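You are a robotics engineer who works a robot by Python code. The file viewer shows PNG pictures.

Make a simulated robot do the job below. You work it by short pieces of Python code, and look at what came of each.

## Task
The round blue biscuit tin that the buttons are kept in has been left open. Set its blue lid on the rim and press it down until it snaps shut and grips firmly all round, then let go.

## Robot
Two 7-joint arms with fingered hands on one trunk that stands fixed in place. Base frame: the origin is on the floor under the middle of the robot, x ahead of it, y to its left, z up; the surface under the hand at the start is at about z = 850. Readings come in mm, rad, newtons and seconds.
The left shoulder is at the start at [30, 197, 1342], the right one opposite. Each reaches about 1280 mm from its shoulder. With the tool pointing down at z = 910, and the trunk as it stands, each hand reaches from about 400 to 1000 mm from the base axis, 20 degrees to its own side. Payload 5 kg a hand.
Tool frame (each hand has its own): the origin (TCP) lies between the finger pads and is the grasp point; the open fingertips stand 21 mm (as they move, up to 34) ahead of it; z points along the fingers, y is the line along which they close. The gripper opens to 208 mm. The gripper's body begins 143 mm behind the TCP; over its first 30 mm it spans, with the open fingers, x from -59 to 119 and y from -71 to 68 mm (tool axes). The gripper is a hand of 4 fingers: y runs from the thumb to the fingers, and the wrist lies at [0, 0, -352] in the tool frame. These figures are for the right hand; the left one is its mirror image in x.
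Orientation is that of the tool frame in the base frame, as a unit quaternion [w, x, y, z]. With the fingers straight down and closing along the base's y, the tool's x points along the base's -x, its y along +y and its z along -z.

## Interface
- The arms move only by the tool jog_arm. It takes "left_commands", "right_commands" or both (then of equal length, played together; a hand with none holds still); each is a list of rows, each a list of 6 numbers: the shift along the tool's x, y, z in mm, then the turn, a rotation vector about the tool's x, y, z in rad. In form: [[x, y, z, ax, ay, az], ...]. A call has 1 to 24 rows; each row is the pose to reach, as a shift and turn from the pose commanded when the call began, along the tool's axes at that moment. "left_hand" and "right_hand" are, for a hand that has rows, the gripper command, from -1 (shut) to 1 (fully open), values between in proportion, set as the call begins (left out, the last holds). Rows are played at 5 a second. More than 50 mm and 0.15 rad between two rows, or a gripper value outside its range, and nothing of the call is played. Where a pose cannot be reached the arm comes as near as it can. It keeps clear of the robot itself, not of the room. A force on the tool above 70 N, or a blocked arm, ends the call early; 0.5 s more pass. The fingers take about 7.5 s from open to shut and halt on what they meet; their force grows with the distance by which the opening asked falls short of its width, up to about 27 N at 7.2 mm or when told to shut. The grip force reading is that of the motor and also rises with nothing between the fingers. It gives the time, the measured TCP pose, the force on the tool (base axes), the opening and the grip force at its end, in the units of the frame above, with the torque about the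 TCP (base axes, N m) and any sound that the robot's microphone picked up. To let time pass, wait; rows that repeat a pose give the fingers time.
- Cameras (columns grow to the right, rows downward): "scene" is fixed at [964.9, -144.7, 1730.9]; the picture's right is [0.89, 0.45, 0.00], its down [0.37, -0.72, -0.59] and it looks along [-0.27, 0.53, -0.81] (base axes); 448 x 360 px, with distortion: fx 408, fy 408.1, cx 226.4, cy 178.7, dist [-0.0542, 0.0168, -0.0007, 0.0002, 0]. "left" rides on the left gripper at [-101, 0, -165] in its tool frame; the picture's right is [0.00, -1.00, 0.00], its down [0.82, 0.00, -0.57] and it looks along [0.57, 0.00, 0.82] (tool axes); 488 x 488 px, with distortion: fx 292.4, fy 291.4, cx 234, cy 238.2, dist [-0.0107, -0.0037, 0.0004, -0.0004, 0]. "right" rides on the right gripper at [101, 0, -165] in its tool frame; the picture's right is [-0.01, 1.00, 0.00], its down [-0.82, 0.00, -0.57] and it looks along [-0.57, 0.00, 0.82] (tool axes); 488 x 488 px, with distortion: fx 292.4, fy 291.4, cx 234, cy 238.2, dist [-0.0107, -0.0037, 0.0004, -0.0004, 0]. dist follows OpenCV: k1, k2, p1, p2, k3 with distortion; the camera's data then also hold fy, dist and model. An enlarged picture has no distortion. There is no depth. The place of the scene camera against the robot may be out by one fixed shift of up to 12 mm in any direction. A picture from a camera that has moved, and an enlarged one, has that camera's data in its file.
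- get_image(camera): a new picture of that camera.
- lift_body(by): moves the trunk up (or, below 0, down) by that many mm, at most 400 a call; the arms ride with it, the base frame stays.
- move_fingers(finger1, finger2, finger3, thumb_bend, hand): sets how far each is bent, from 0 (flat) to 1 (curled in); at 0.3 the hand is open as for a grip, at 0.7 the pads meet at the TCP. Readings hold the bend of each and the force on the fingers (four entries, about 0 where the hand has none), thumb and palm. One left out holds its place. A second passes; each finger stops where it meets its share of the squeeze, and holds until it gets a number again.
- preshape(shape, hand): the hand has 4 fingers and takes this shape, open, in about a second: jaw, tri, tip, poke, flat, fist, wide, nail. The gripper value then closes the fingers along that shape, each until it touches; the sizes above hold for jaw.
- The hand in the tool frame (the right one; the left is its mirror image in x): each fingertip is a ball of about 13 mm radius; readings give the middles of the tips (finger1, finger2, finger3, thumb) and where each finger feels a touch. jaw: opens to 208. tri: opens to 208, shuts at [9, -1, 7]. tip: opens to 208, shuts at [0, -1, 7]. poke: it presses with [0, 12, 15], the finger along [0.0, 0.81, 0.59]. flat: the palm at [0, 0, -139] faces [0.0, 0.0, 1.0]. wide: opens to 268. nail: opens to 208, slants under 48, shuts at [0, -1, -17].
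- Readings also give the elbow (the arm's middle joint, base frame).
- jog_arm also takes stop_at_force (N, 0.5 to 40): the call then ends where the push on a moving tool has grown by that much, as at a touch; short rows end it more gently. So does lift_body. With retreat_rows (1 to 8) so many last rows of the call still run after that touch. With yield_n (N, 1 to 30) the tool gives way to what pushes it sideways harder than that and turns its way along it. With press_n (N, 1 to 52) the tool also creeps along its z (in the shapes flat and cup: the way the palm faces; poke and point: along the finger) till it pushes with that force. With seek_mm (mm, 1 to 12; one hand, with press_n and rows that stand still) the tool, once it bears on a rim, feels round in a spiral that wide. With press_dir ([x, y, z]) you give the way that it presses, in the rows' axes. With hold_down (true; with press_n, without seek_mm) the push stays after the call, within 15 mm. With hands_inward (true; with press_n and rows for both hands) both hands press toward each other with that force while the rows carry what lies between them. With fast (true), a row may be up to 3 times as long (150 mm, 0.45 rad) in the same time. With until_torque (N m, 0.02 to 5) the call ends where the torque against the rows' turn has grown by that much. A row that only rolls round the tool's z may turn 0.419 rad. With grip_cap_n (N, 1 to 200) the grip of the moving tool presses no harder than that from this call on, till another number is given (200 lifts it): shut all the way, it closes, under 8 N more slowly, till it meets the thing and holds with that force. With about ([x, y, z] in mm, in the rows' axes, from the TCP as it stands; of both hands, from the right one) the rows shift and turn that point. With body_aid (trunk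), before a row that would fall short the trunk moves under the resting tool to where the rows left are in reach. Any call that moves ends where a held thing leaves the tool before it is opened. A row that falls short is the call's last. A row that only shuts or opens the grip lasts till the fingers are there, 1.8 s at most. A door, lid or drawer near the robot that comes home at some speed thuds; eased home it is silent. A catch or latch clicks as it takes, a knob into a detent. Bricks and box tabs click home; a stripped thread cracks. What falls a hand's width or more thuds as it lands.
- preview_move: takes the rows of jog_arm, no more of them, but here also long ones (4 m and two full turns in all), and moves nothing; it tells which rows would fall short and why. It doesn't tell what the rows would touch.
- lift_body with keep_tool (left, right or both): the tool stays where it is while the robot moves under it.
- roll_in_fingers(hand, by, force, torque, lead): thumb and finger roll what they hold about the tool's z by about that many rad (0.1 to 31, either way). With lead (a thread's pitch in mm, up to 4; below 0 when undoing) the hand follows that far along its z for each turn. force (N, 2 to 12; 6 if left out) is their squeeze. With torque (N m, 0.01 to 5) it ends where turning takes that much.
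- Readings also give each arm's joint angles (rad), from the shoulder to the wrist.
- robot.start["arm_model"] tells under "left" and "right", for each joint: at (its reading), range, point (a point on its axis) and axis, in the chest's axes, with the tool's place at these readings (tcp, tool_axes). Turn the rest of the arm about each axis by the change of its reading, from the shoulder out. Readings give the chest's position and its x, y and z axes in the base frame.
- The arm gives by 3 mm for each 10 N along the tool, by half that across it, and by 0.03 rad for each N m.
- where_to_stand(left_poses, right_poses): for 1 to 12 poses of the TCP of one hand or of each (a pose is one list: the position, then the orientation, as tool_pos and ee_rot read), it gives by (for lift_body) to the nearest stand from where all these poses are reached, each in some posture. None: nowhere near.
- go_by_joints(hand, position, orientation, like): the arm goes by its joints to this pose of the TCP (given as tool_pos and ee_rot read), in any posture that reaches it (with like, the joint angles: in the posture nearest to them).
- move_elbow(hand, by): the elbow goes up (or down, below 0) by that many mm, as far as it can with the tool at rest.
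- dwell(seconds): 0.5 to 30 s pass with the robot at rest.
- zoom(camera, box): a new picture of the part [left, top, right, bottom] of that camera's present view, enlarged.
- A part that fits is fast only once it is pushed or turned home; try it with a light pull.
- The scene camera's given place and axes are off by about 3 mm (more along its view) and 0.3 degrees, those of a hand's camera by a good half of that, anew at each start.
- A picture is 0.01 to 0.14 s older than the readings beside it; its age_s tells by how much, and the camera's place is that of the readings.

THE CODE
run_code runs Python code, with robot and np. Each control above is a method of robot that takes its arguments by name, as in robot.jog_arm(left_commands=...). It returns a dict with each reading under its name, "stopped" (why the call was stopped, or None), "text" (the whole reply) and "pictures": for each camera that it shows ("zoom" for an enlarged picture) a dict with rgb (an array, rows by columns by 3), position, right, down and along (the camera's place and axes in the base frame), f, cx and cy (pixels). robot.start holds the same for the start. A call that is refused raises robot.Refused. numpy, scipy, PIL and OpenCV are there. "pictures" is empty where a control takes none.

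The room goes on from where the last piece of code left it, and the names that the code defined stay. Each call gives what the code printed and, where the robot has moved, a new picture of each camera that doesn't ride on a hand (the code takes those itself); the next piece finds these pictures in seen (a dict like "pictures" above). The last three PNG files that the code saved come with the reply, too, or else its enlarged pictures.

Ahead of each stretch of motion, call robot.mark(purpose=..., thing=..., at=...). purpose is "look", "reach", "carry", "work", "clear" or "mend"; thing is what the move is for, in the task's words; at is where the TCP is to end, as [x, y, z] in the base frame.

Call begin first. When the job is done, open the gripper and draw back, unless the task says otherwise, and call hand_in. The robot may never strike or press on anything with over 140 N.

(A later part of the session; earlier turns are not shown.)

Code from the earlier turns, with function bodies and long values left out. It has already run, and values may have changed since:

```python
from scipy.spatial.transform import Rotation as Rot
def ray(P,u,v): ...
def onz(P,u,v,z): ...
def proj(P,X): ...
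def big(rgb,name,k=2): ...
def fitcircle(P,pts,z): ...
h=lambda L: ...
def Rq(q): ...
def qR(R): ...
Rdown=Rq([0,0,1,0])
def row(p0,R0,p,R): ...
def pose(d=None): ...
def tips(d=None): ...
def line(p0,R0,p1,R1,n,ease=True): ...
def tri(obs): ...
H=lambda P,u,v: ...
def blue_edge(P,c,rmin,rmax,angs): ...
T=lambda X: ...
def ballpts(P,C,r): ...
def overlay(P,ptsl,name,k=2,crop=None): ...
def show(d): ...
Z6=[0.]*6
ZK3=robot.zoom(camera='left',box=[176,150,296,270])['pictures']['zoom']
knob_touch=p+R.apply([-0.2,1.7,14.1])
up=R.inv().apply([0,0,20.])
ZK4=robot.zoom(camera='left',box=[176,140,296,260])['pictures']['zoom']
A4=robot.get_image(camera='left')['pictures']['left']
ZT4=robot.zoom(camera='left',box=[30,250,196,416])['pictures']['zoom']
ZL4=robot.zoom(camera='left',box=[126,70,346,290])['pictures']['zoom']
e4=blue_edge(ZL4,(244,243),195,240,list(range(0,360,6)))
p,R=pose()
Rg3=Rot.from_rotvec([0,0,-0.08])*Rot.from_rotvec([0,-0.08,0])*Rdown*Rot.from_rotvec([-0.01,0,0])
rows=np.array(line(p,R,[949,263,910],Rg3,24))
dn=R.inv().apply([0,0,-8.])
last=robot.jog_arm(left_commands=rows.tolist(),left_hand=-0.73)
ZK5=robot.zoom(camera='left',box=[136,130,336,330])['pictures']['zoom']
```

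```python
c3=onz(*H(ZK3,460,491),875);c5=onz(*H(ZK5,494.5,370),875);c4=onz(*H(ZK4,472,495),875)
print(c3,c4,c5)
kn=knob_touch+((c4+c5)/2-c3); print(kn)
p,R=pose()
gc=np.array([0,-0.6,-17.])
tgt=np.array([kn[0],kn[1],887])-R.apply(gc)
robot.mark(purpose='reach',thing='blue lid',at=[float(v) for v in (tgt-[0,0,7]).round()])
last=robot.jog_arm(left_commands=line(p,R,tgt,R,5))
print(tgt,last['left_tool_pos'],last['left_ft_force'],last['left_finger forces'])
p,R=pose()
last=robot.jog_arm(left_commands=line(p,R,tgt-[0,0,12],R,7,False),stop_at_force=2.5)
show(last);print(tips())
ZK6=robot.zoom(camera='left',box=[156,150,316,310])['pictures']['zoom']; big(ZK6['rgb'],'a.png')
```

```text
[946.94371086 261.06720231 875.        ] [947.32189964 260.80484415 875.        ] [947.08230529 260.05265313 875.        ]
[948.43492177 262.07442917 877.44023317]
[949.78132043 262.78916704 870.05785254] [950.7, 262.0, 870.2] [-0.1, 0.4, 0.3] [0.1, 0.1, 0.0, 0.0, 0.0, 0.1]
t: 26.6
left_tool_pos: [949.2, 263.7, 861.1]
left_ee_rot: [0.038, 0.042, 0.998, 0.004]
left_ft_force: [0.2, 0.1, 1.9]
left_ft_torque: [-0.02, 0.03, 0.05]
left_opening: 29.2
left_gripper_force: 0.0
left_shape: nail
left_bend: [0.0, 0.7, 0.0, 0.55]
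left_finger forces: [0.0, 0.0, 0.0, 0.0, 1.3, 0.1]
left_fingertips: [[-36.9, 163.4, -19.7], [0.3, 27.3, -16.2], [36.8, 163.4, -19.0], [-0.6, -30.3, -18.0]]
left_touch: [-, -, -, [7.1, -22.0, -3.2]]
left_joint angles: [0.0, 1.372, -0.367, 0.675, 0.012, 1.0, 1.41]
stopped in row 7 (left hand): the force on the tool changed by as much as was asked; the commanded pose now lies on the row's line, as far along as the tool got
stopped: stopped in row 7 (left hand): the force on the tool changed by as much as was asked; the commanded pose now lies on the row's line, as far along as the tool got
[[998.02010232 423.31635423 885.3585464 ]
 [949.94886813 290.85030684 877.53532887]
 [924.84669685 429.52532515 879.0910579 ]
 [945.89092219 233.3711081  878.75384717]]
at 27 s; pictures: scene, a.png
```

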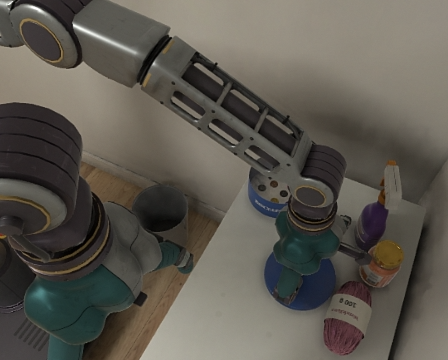

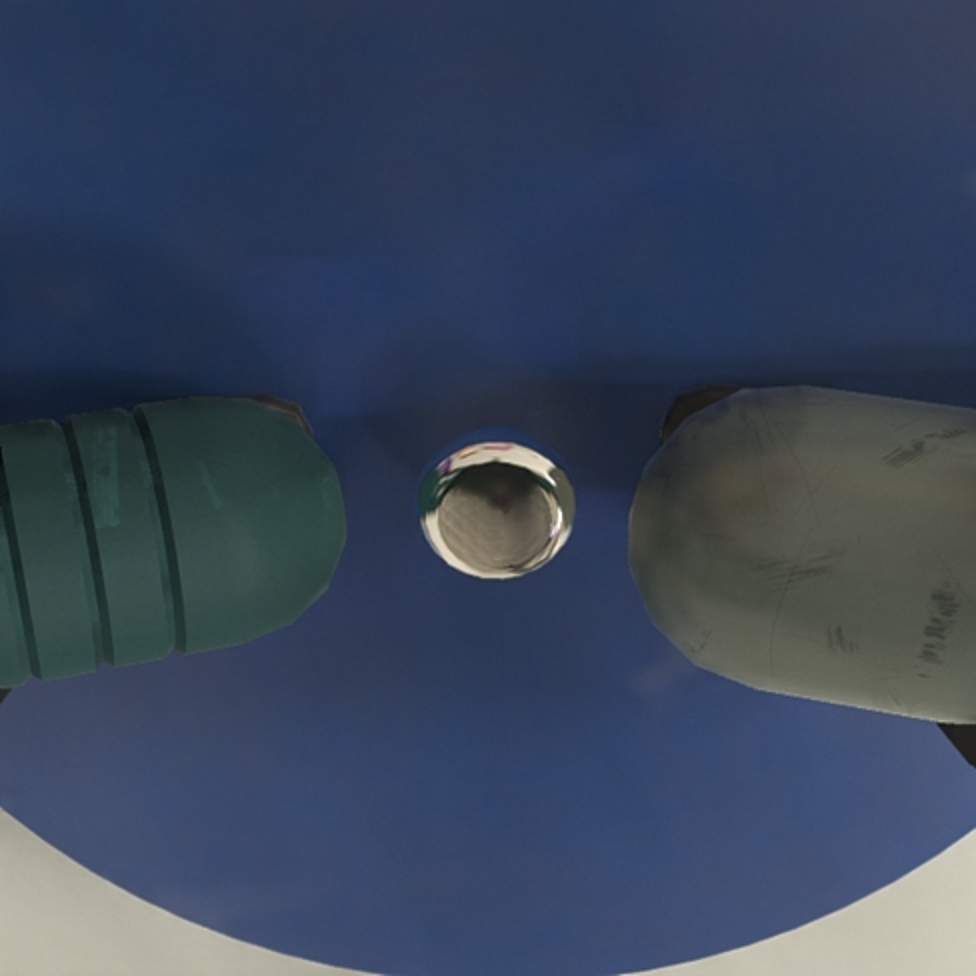

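```python
last=robot.jog_arm(left_commands=[Z6]*5,left_hand=-1,grip_cap_n=20,press_n=3)
show(last);print(tips())
ZK7=robot.zoom(camera='left',box=[156,150,316,310])['pictures']['zoom']; big(ZK7['rgb'],'a.png')
ZL7=robot.zoom(camera='left',box=[96,70,376,350])['pictures']['zoom']; big(ZL7['rgb'],'b.png')
grasp=last
```

```text
t: 29.6
left_tool_pos: [950.1, 263.8, 861.8]
left_ee_rot: [0.038, 0.042, 0.998, 0.004]
left_ft_force: [1.2, -0.7, 3.2]
left_mean force: [-0.2, 0.73, 3.1]
left_ft_torque: [0.0, 0.03, -0.04]
left_opening: 12.0
left_gripper_force: 5.0
left_shape: nail
left_bend: [0.08, 0.73, 0.08, 0.58]
left_finger forces: [0.1, 4.8, 0.1, 0.0, 4.6, 0.0]
left_fingertips: [[-36.7, 152.3, -9.5], [0.2, 17.4, -16.1], [37.2, 152.0, -9.9], [0.1, -22.6, -19.5]]
left_touch: [-, [0.5, 7.6, -12.0], -, [1.0, -11.3, -10.2]]
left_joint angles: [0.0, 1.372, -0.367, 0.675, 0.012, 1.0, 1.41]
stopped: None
[[998.57118656 412.42165712 875.7490899 ]
 [950.12828424 281.07763754 878.03245025]
 [925.09012037 418.3432618  870.55991746]
 [946.62471508 241.19542207 880.98268623]]
at 30 s; pictures: scene, a.png, b.png
```

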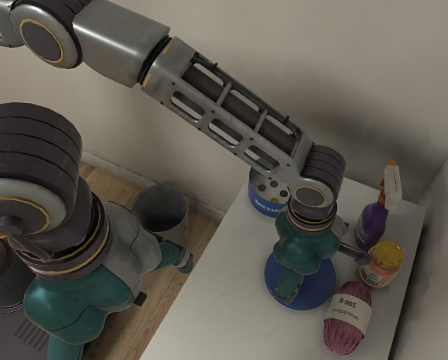

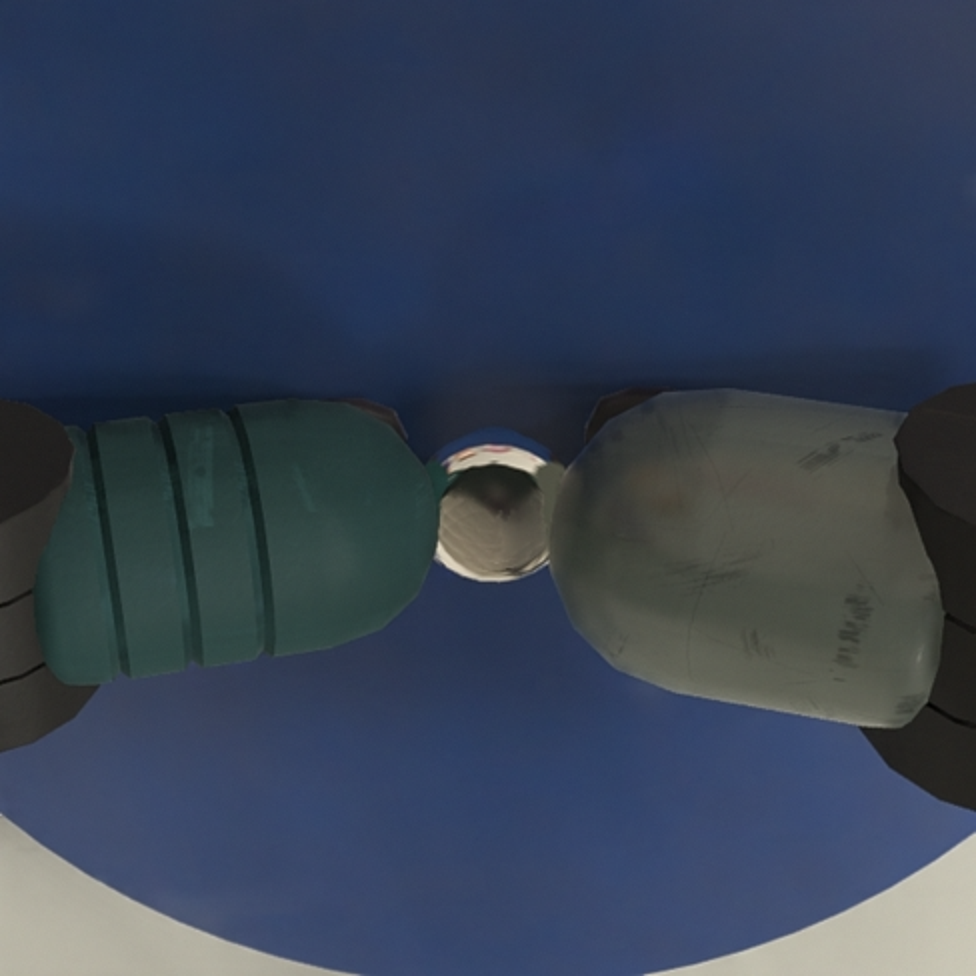

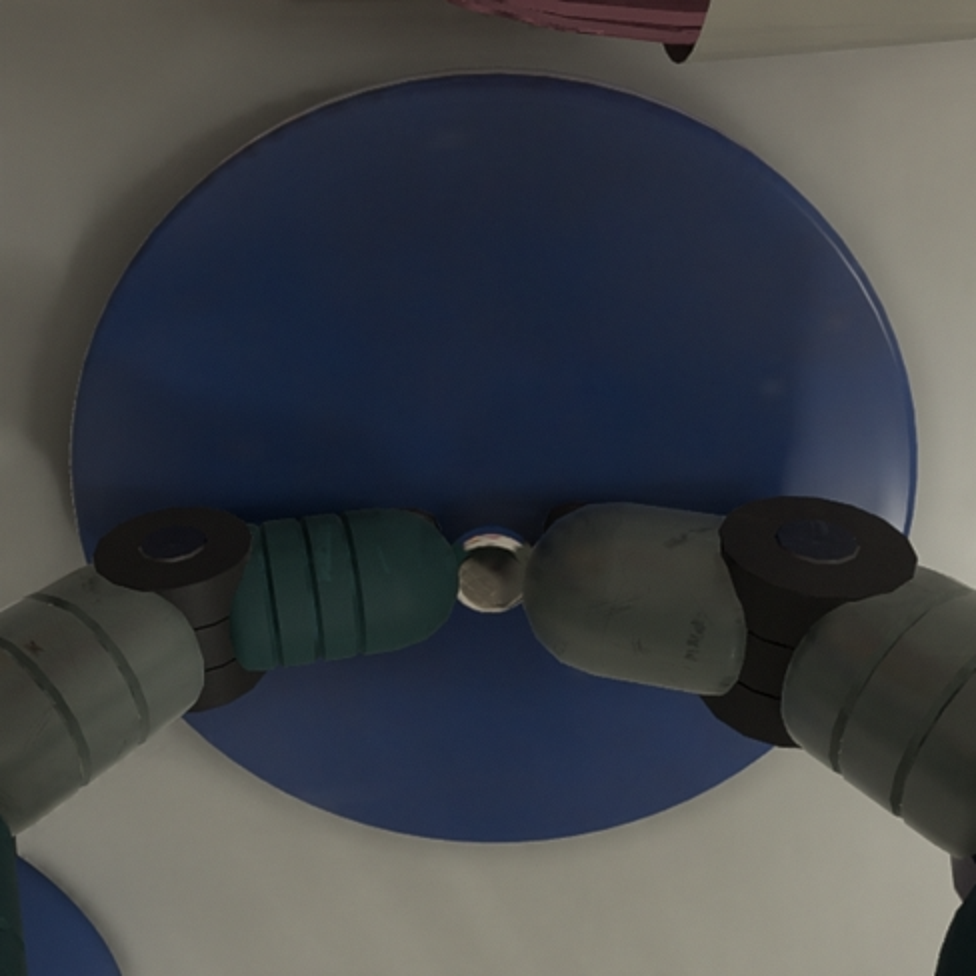

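```python
angsG=list(range(-184,2,6))+list(range(52,140,6))
e7=blue_edge(ZL7,(247,229),175,228,angsG)
for z in (858,860,863): print(z,fitcircle(ZL7,e7,z))
robot.mark(purpose='carry',thing='blue lid',at=[817,453,925])
p,R=pose()
up=R.inv().apply([0,0,1.])
last=robot.jog_arm(left_commands=[[*map(float,up*a),0,0,0] for a in (3,9,16,20)])
show(last);print(tips())
ZK8=robot.zoom(camera='left',box=[156,150,316,310])['pictures']['zoom']; big(ZK8['rgb'],'a.png')
ZL8=robot.zoom(camera='left',box=[96,70,376,350])['pictures']['zoom']; big(ZL8['rgb'],'b.png')
```

```text
858 (array([945.1, 262.5,  81.3]), np.float64(0.24))
860 (array([946.2, 262.4,  80.4]), np.float64(0.24))
863 (array([947.7, 262.3,  79. ]), np.float64(0.23))
t: 30.9
left_tool_pos: [949.2, 264.2, 880.3]
left_ee_rot: [0.038, 0.042, 0.998, 0.004]
left_ft_force: [-0.7, -0.9, -1.7]
left_ft_torque: [-0.02, 0.03, 0.0]
left_opening: 6.9
left_gripper_force: 11.1
left_shape: nail
left_bend: [0.11, 0.74, 0.11, 0.86]
left_finger forces: [0.0, 3.0, 0.1, 0.0, 3.2, 0.0]
left_fingertips: [[-36.9, 147.2, -6.3], [0.2, 13.4, -17.4], [37.1, 146.7, -5.6], [0.0, -19.4, -19.0]]
left_touch: [-, [7.0, 3.8, -6.8], -, [6.5, -8.1, -8.7]]
left_joint angles: [-0.01, 1.34, -0.37, 0.703, 0.01, 1.004, 1.41]
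stopped: None
[[997.68755759 407.73833319 891.01651355]
 [948.79479838 277.48565412 897.78391278]
 [924.17428215 413.47434579 884.72076163]
 [946.12969052 244.77799902 899.02749523]]
at 31 s; pictures: scene, a.png, b.png
```

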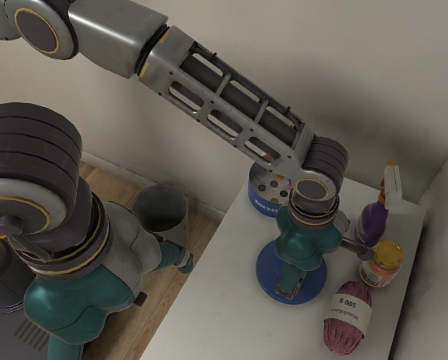

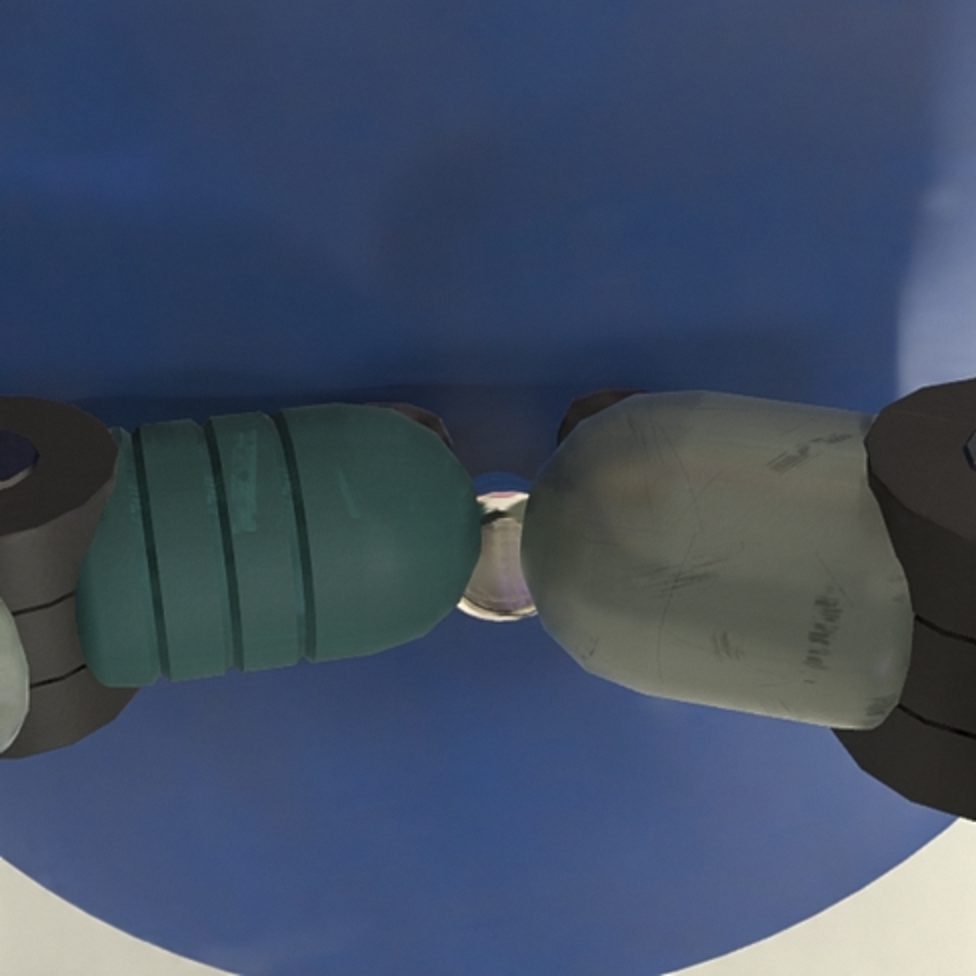

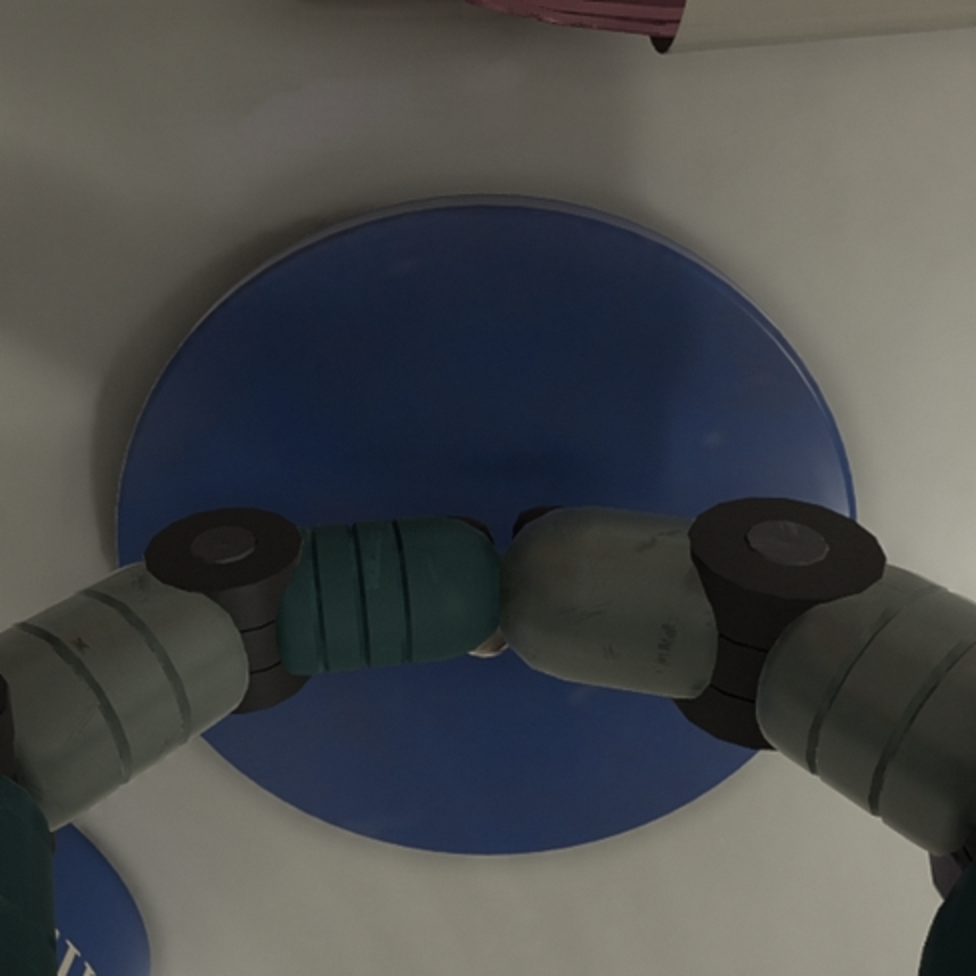

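```python
ZS9=robot.zoom(camera='scene',box=[240,222,344,318])['pictures']['zoom']; big(ZS9['rgb'],'a.png')
ZL9=robot.zoom(camera='left',box=[96,70,376,350])['pictures']['zoom']; big(ZL9['rgb'],'b.png')
e9=blue_edge(ZL9,(244,262),150,200,list(range(-184,-140,4))+list(range(-40,-4,4))+list(range(44,140,5)))
for z in (858,860,863): print(z,fitcircle(ZL9,e9,z))
tb4=h([(285,58),(360,86),(440,130),(520,190),(590,266),(635,348),(655,430)])
tr4=h([(262,426),(330,474),(400,535),(460,610),(500,690),(516,770),(506,840),(470,900),(425,940)])
for z in (846,848,850): print('tinbot',z,fitcircle(ZT4,tb4,z))
for z in (912,915,918,921): print('tinrim',z,fitcircle(ZT4,tr4,z))
```

```text
858 (array([924.2, 267.3,  80.8]), np.float64(0.24))
860 (array([925.3, 267.2,  80. ]), np.float64(0.23))
863 (array([927.1, 267.1,  78.7]), np.float64(0.23))
tinbot 846 (array([811.3, 454.2,  79.6]), np.float64(0.1))
tinbot 848 (array([813. , 452.4,  79. ]), np.float64(0.1))
tinbot 850 (array([814.8, 450.7,  78.3]), np.float64(0.1))
tinrim 912 (array([809. , 457.1,  81. ]), np.float64(0.16))
tinrim 915 (array([812.6, 453.5,  79.6]), np.float64(0.16))
tinrim 918 (array([816.3, 449.9,  78.2]), np.float64(0.16))
tinrim 921 (array([820. , 446.4,  76.8]), np.float64(0.15))
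at 31 s; pictures: a.png, b.png
```

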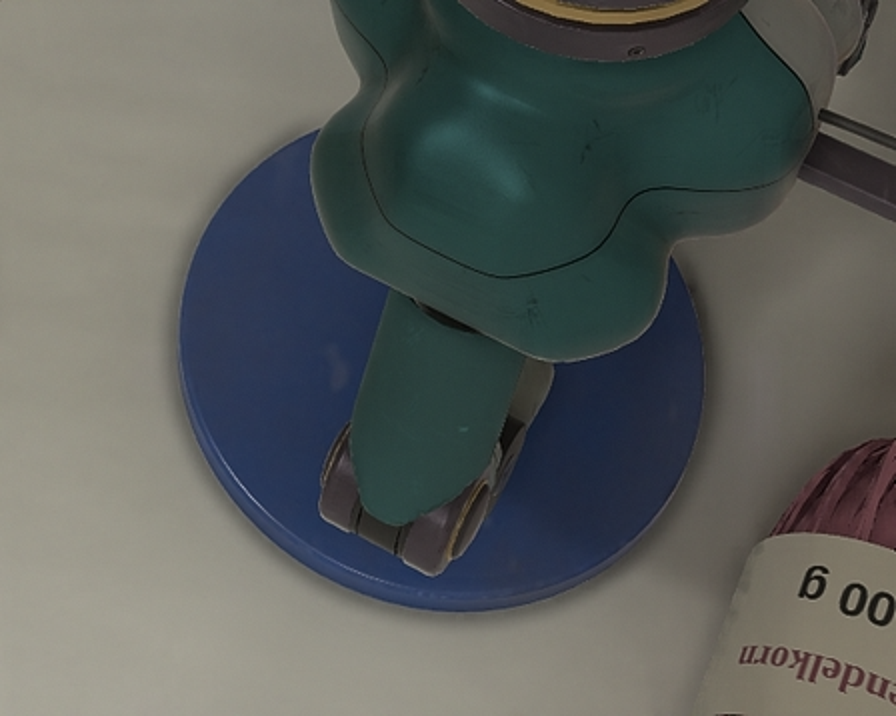

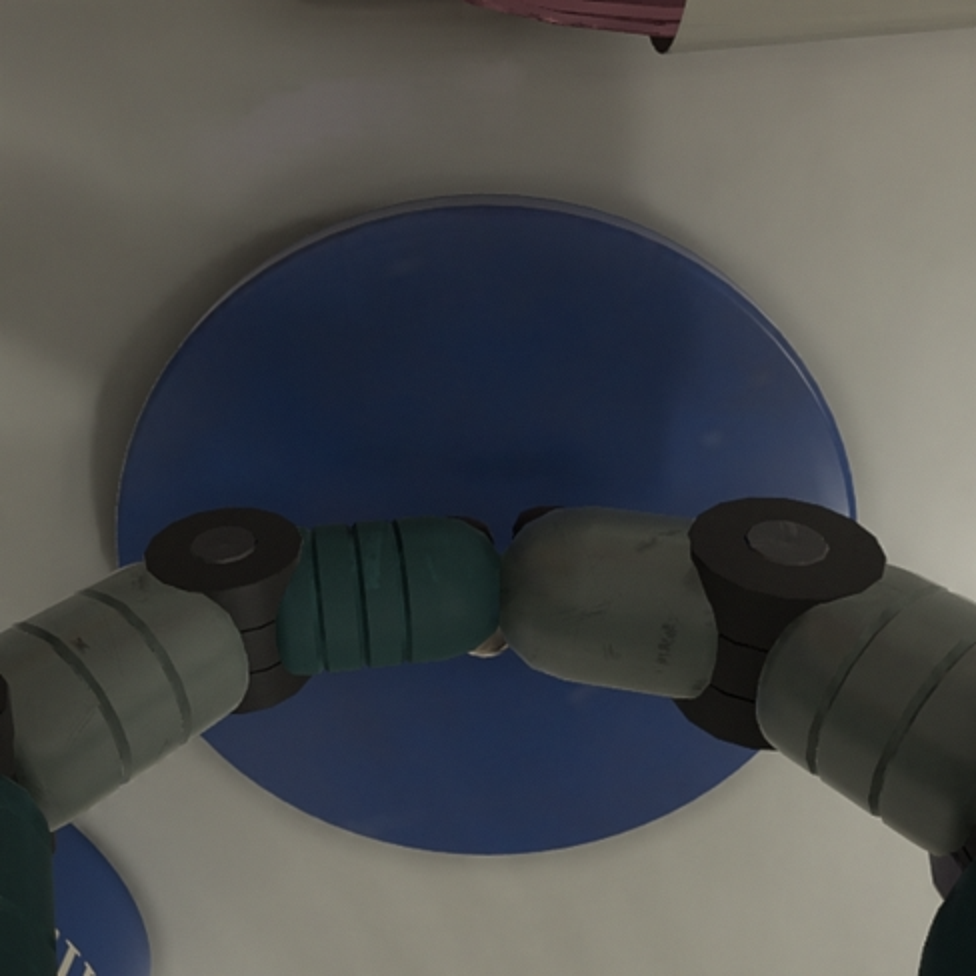

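```python
lidc=np.array([927.,268.])
Rj=Rot.from_rotvec([0,0,-0.2])*Rdown
p,R=pose()
print(robot.preview_move(left_commands=[row(p,R,q,Rj) for q in ([927,268,920],[930,268,870],[927,268,965],[816,452,965],[816,452,925])])['text'])
robot.mark(purpose='mend',thing='blue lid',at=[927,268,877])
last=robot.jog_arm(left_commands=line(p,R,[*lidc,918],Rj,5))
last=robot.preshape(shape='jaw',hand='left')
print(last['left_tool_pos'],last['left_opening'],last['left_finger forces'])
robot.mark(purpose='reach',thing='blue lid',at=[927,268,877])
p,R=pose()
last=robot.jog_arm(left_commands=line(p,R,[*lidc,888],Rj,5),left_hand=0.75,grip_cap_n=200)
show(last);print(tips())
A10=robot.get_image(camera='left')['pictures']['left']; big(A10['rgb'],'b.png')
```

```text
every row is in reach
left fingertips at the last pose, as now bent (base frame): [[880.0, 585.0, 928.0], [817.0, 460.0, 943.0], [808.0, 599.0, 928.0], [812.0, 436.0, 944.0]]
[947.4, 263.4, 884.6] 193.9 [0.0, 0.0, 0.0, 0.0, 3.7, 0.1]
t: 34.6
left_tool_pos: [926.8, 269.1, 886.5]
left_ee_rot: [0.0, 0.099, 0.995, 0.004]
left_ft_force: [-0.7, -0.3, -0.4]
left_ft_torque: [0.02, -0.04, 0.0]
left_opening: 181.8
left_gripper_force: 0.1
left_shape: jaw
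left_bend: [0.35, 0.35, 0.35, 0.35]
left_finger forces: [0.0, 0.0, 0.0, 0.0, 0.0, 0.0]
left_fingertips: [[-37.5, 104.1, 8.6], [-0.2, 103.3, 9.3], [36.9, 104.3, 8.9], [0.3, -107.1, 6.1]]
left_joint angles: [-0.002, 1.342, -0.356, 0.67, -0.01, 1.11, 1.299]
stopped: None
[[984.08360301 363.83520196 878.6993375 ]
 [947.35779473 370.40611877 878.02253716]
 [911.18186814 378.69352318 878.45987346]
 [905.4076082  164.21080971 879.54778215]]
at 35 s; pictures: scene, b.png
```

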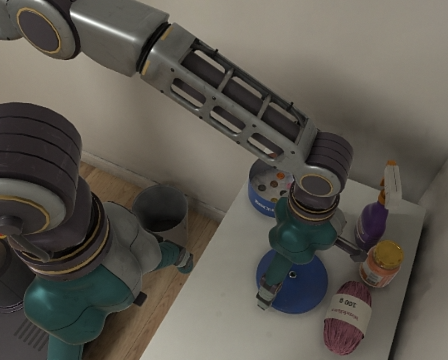

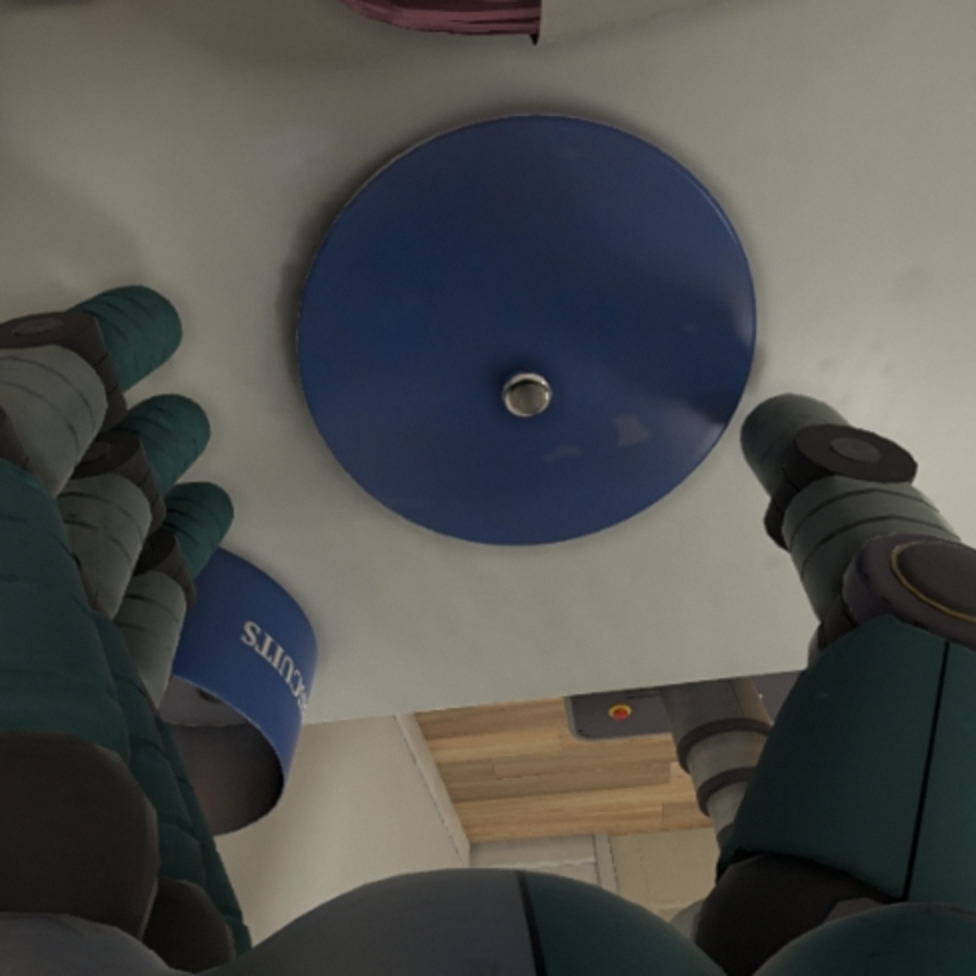

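```python
ZL10=robot.zoom(camera='left',box=[135,40,391,296])['pictures']['zoom']
cc=proj(ZL10,onz(*H(A10,526,328),860))[0]
e10=blue_edge(ZL10,cc,180,240,list(range(-60,200,5)))
overlay(ZL10,[e10],'a.png')
for z in (858,860,863): print(z,fitcircle(ZL10,e10,z))
print(onz(*H(A10,527,394),875))
ZT10=robot.zoom(camera='left',box=[40,260,206,426])['pictures']['zoom']; big(ZT10['rgb'],'c.png')
```

```text
858 (array([932.8, 247.8,  81.3]), np.float64(0.26))
860 (array([933.7, 247.8,  80.4]), np.float64(0.26))
863 (array([935.2, 247.9,  79.2]), np.float64(0.25))
[934.82398848 247.91994494 875.        ]
at 35 s; pictures: a.png, c.png
```

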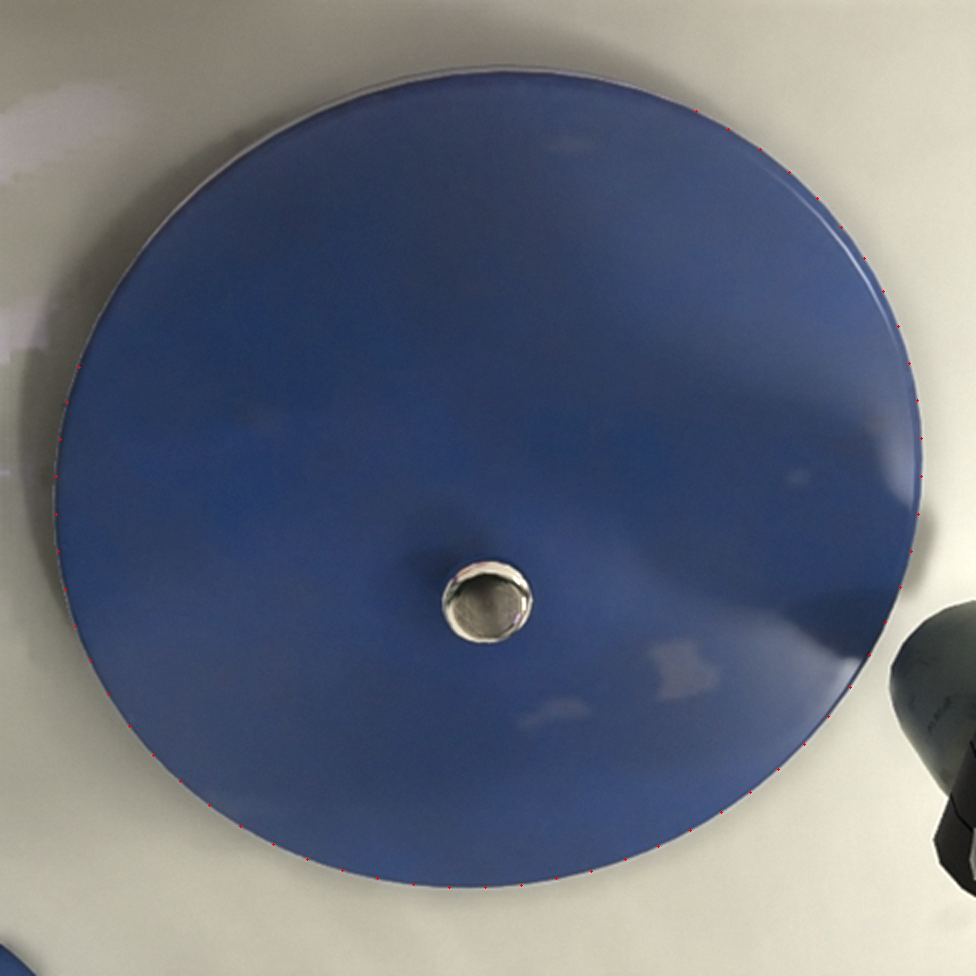

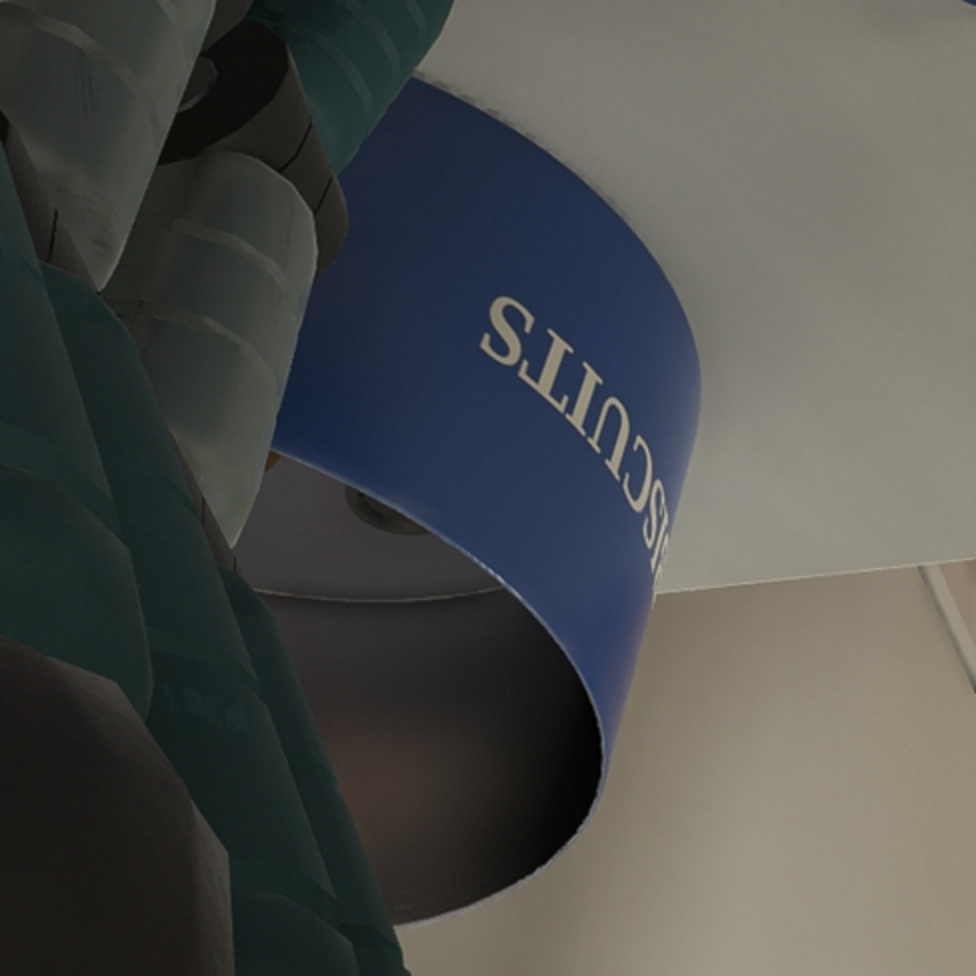

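```python
lidc=np.array([935.6,248.1])
p,R=pose()
tg=np.array([*lidc,0])-Rj.apply([0,-0.6,0])
pts=[]
for a,z in zip((0.2,0.45,0.7,0.9,1,1,1,1,1,1),(886.5,886,884.5,882,879,876,874,872,870,867)):
    q=p+(tg-p)*a;q[2]=z;pts.append((q,R*Rot.from_rotvec(a*(R.inv()*Rj).as_rotvec())))
rows=[[float(v) for v in row(p,R,q,Q)] for q,Q in pts]
print(robot.preview_move(left_commands=rows)['text'])
robot.mark(purpose='reach',thing='blue lid',at=[936,249,871])
last=robot.jog_arm(left_commands=rows,stop_at_force=2.5)
show(last);print(tips())
ZL11=robot.zoom(camera='left',box=[76,60,396,380])['pictures']['zoom']; big(ZL11['rgb'],'a.png')
```

```text
every row is in reach
left fingertips at the last pose, as now bent (base frame): [[992.0, 343.0, 858.0], [956.0, 350.0, 858.0], [920.0, 358.0, 858.0], [913.0, 144.0, 860.0]]
t: 37.2
left_tool_pos: [935.5, 249.2, 870.9]
left_ee_rot: [0.0, 0.1, 0.995, 0.001]
left_ft_force: [-0.8, 1.0, 0.0]
left_ft_torque: [0.02, -0.01, 0.04]
left_opening: 182.4
left_gripper_force: 0.0
left_shape: jaw
left_bend: [0.35, 0.35, 0.35, 0.35]
left_finger forces: [0.0, 0.0, 0.0, 0.0, 0.1, 0.0]
left_fingertips: [[-36.8, 103.6, 8.1], [-0.1, 104.0, 7.2], [36.8, 104.5, 7.7], [0.3, -107.1, 6.1]]
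left_joint angles: [0.003, 1.414, -0.351, 0.564, -0.007, 1.148, 1.318]
stopped in row 10 (left hand): the force on the tool changed by as much as was asked; the commanded pose now lies on the row's line, as far along as the tool got
stopped: stopped in row 10 (left hand): the force on the tool changed by as much as was asked; the commanded pose now lies on the row's line, as far along as the tool got
[[992.18150308 343.42095566 862.99881503]
 [956.29490193 351.11427423 863.90694902]
 [920.23248016 358.94817755 863.4153248 ]
 [913.89487393 144.31399564 864.58694874]]
at 37 s; pictures: scene, a.png
```

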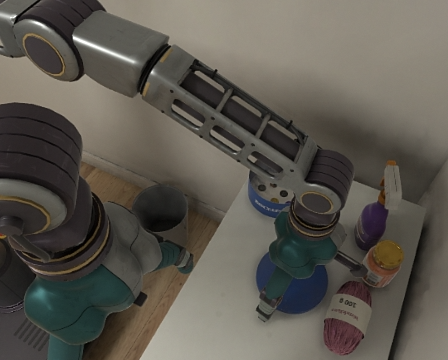

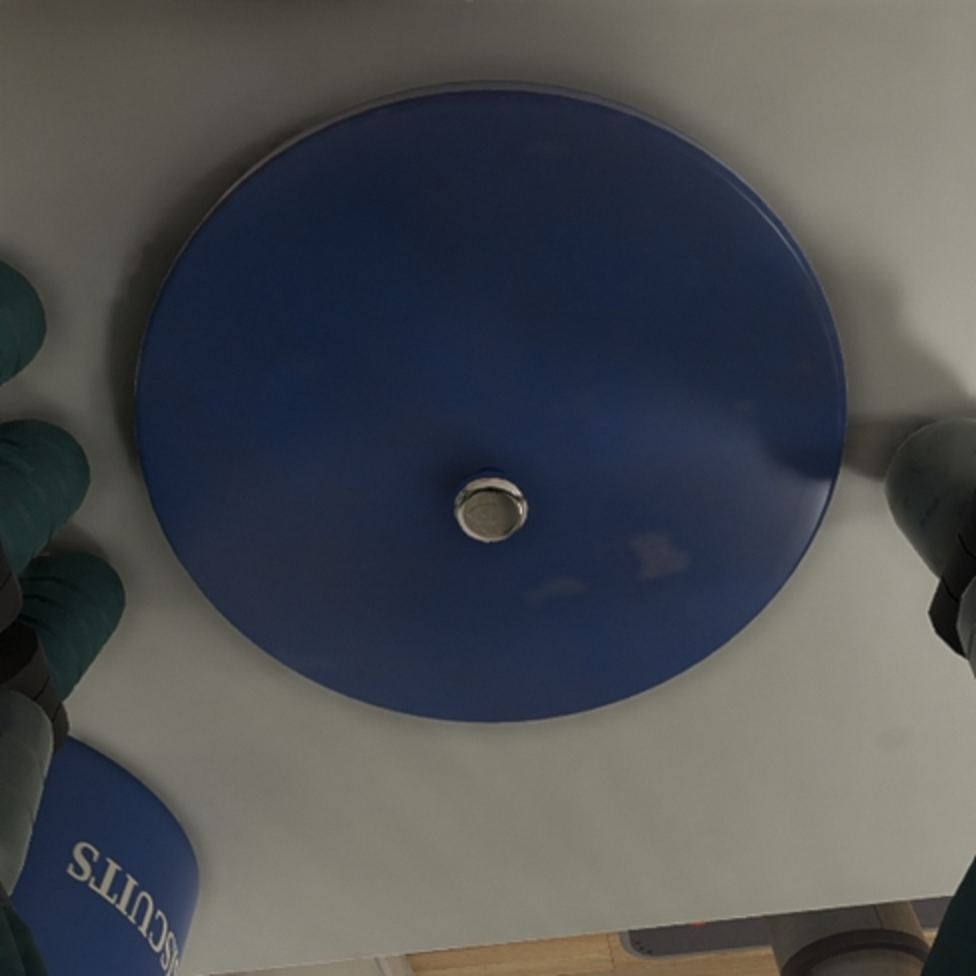

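```python
last=robot.jog_arm(left_commands=[Z6]*6,left_hand=-1,grip_cap_n=12,press_n=2)
show(last);print(tips())
ZL12=robot.zoom(camera='left',box=[76,60,396,380])['pictures']['zoom']; big(ZL12['rgb'],'a.png')
```

```text
t: 40.7
left_tool_pos: [936.2, 247.7, 873.0]
left_ee_rot: [0.0, 0.099, 0.995, 0.002]
left_ft_force: [0.0, -0.6, 4.2]
left_mean force: [-0.25, -0.45, 2.23]
left_ft_torque: [0.26, -0.03, 0.0]
left_opening: 141.9
left_gripper_force: 12.2
left_shape: jaw
left_bend: [0.45, 0.41, 0.44, 0.41]
left_finger forces: [6.5, 3.5, 6.7, 0.1, 12.9, 0.0]
left_fingertips: [[-36.7, 79.1, 7.8], [0.3, 86.8, 7.7], [37.4, 79.2, 7.9], [0.6, -95.5, 5.9]]
left_touch: [[-33.7, 73.7, 13.7], [0.1, 76.3, 11.0], [33.5, 74.5, 14.9], [-0.2, -84.9, 9.8]]
left_joint angles: [0.0, 1.41, -0.353, 0.567, -0.007, 1.147, 1.319]
stopped: None
[[987.76971425 318.04813818 865.50039827]
 [953.01230689 332.88732685 865.64570317]
 [915.14221338 332.74749807 865.43014572]
 [916.796446   154.21478551 866.72013022]]
at 41 s; pictures: scene, a.png
```

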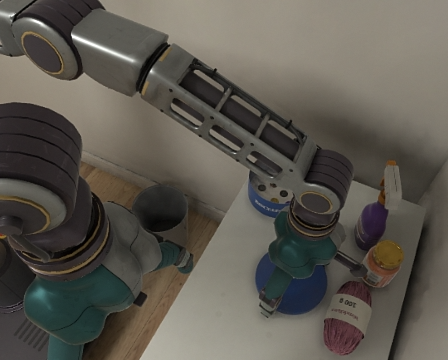

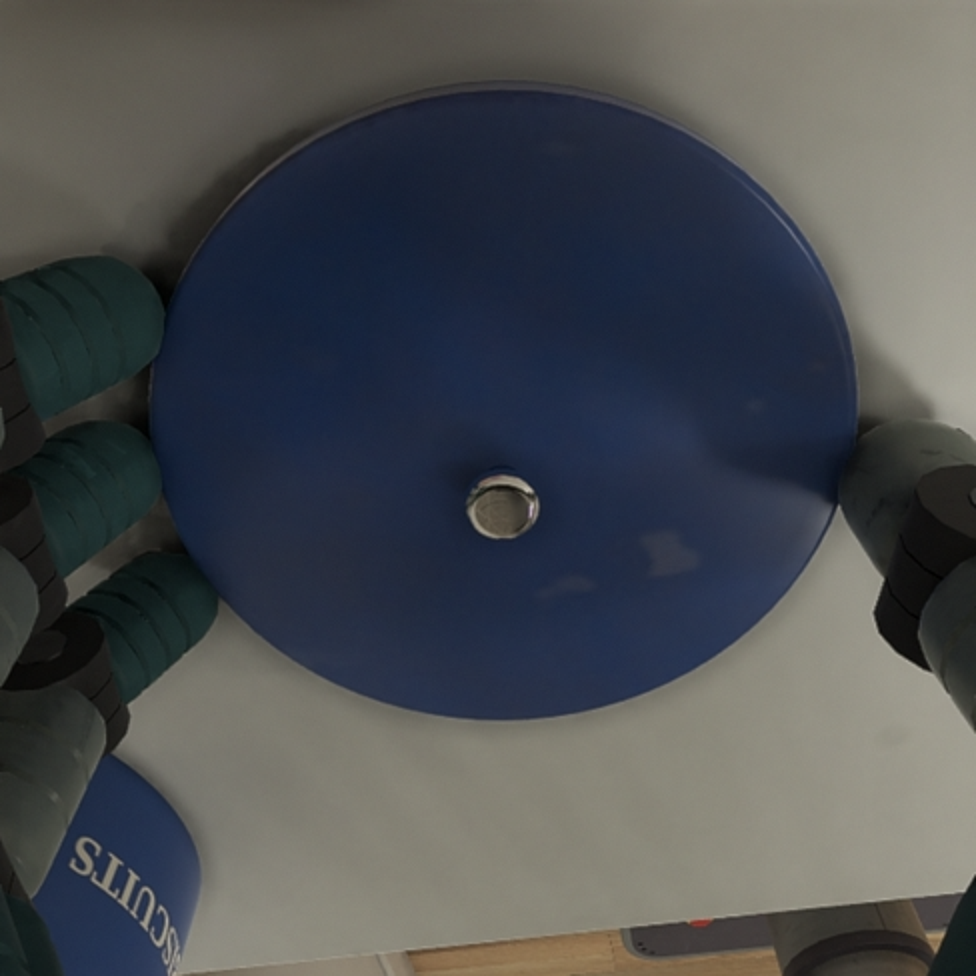

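```python
grasp=last
robot.mark(purpose='carry',thing='blue lid',at=[817,456,932])
p,R=pose()
up=R.inv().apply([0,0,1.])
last=robot.jog_arm(left_commands=[[*map(float,up*a),0,0,0] for a in (2,6,10)])
show(last);print(tips())
ZL13=robot.zoom(camera='left',box=[76,60,396,380])['pictures']['zoom']; big(ZL13['rgb'],'a.png')
ZL14=robot.zoom(camera='left',box=[76,60,396,380])['pictures']['zoom']
angsJ=list(range(-60,0,4))+list(range(24,136,4))+list(range(-158,-140,4))
for Z in (ZL12,ZL13,ZL14):
    e=blue_edge(Z,(251,201),140,195,angsJ)
    z=Z['position'][2]-ZL12['position'][2]+860.5
    print(z,fitcircle(Z,e,z),Z['position'])
```

```text
t: 42.4
left_tool_pos: [934.9, 249.4, 881.7]
left_ee_rot: [0.001, 0.1, 0.995, 0.0]
left_ft_force: [-0.2, 0.2, -0.8]
left_ft_torque: [-0.02, 0.02, 0.01]
left_opening: 141.9
left_gripper_force: 12.1
left_shape: jaw
left_bend: [0.45, 0.41, 0.44, 0.41]
left_finger forces: [4.4, 3.5, 4.8, 0.1, 12.7, 0.0]
left_fingertips: [[-36.7, 79.1, 7.8], [0.3, 86.8, 7.7], [37.4, 79.2, 7.9], [0.6, -95.5, 5.9]]
left_touch: [[-30.8, 70.3, 11.5], [0.3, 77.3, 11.5], [32.6, 70.7, 10.4], [-0.5, -84.3, 9.8]]
left_joint angles: [-0.005, 1.388, -0.349, 0.593, -0.005, 1.143, 1.316]
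stopped: None
[[986.62195803 319.61337105 873.98886629]
 [951.89407395 334.52220362 874.01677796]
 [914.02416617 334.45686772 873.74143132]
 [915.31973569 155.92816727 875.77971833]]
860.5 (array([933.2, 245. ,  79.8]), np.float64(0.49)) [1035.7  228.7 1036.7]
870.2 (array([932.7, 244.3,  79.7]), np.float64(0.32)) [1034.8  229.2 1046.4]
870.2 (array([932.7, 244.3,  79.7]), np.float64(0.33)) [1034.8  229.2 1046.4]
at 42 s; pictures: scene, a.png
```

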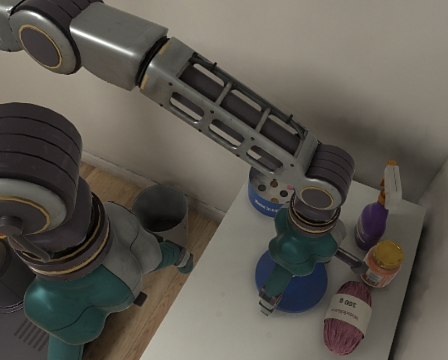

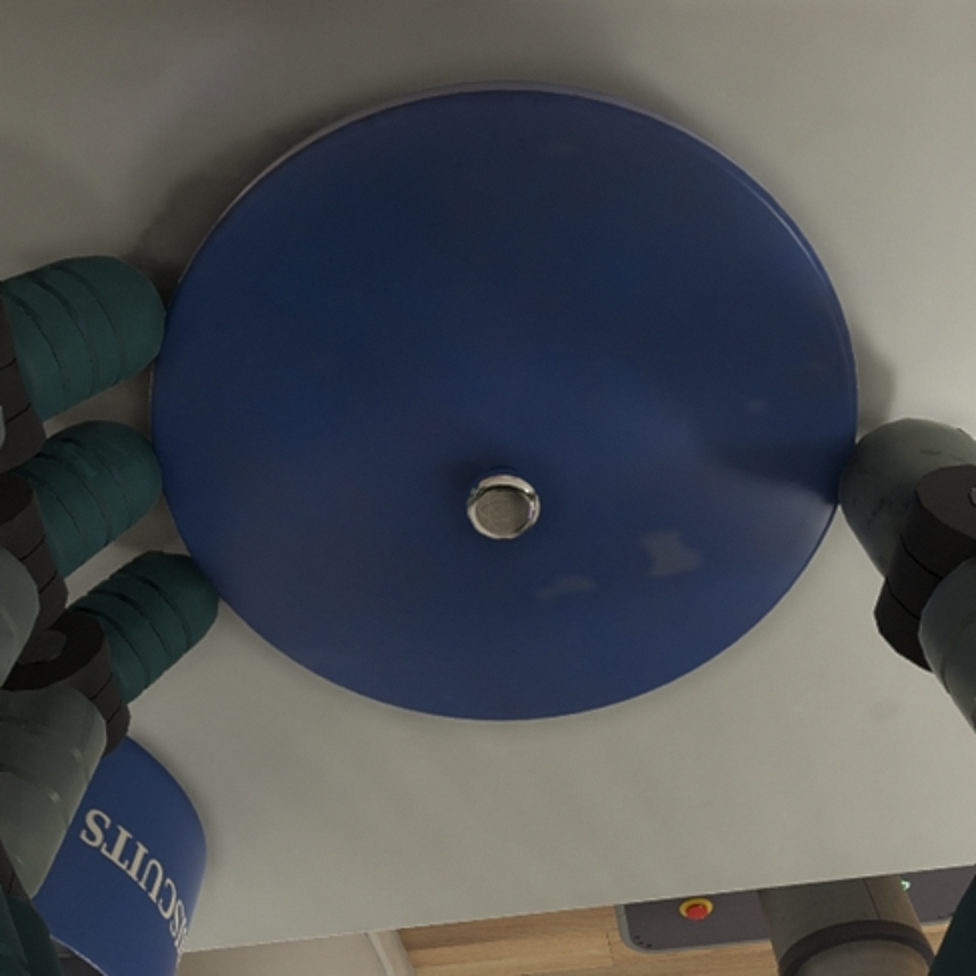

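```python
Rgr=Rq(grasp['left_ee_rot'])
tinc=np.array([816.,452.])
loff=np.array([0,-4.0,11.])
p,R=pose()
tg=np.array([*tinc,0])-Rgr.apply(loff); tg[2]=950
n=16
s=np.arange(1,n+1)/n; s=0.5*s+0.5*(3*s**2-2*s**3)
B=[p,p+[0,0,115],tg+[0,0,40]+0.05*(p-tg)*[1,1,0],tg]
path=[(1-a)**3*B[0]+3*a*(1-a)**2*B[1]+3*a*a*(1-a)*B[2]+a**3*B[3] for a in s]
for q in path: print(q.round(),round(np.hypot(*(q-p)[:2])))
rows=[[float(v) for v in row(p,R,q,R*Rot.from_rotvec(a*(R.inv()*Rgr).as_rotvec()))] for q,a in zip(path,s)]
pv=robot.preview_move(left_commands=rows)['text'];print(pv)
assert pv.startswith('every') and all(q[2]>949 or np.hypot(*(q-p)[:2])<45 for q in path)
robot.mark(purpose='carry',thing='blue lid',at=[817,456,932])
last=robot.jog_arm(left_commands=rows)
show(last)
ZL15=robot.zoom(camera='left',box=[76,60,396,380])['pictures']['zoom']; big(ZL15['rgb'],'a.png')
ZS15=robot.zoom(camera='scene',box=[238,138,326,224])['pictures']['zoom']; big(ZS15['rgb'],'b.png')
```

```text
[934. 250. 894.] 1
[933. 253. 908.] 5
[929. 260. 923.] 12
[923. 270. 937.] 24
[914. 285. 950.] 41
[904. 304. 961.] 63
[891. 326. 969.] 88
[878. 349. 974.] 114
[865. 372. 976.] 141
[852. 394. 976.] 167
[841. 414. 973.] 189
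[832. 430. 970.] 208
[825. 442. 965.] 222
[820. 450. 959.] 231
[818. 454. 954.] 236
[817. 456. 950.] 238
every row is in reach
left fingertips at the last pose, as now bent (base frame): [[870.0, 525.0, 942.0], [835.0, 541.0, 943.0], [797.0, 541.0, 943.0], [799.0, 362.0, 945.0]]
t: 46.8
left_tool_pos: [817.0, 454.9, 949.5]
left_ee_rot: [-0.003, 0.101, 0.995, 0.002]
left_ft_force: [0.1, -0.2, -0.7]
left_ft_torque: [0.01, -0.02, -0.02]
left_opening: 141.9
left_gripper_force: 12.5
left_shape: jaw
left_bend: [0.45, 0.41, 0.44, 0.41]
left_finger forces: [4.3, 3.6, 4.8, 0.1, 12.6, 0.0]
left_fingertips: [[-36.7, 79.1, 7.8], [0.3, 86.8, 7.7], [37.4, 79.2, 7.9], [0.6, -95.5, 5.9]]
left_touch: [[-31.4, 69.3, 11.7], [0.0, 77.0, 10.8], [31.6, 70.8, 10.9], [0.3, -84.2, 10.1]]
left_joint angles: [0.12, 0.995, -0.375, 1.126, -0.033, 0.942, 1.073]
stopped: None
at 47 s; pictures: scene, a.png, b.png
```

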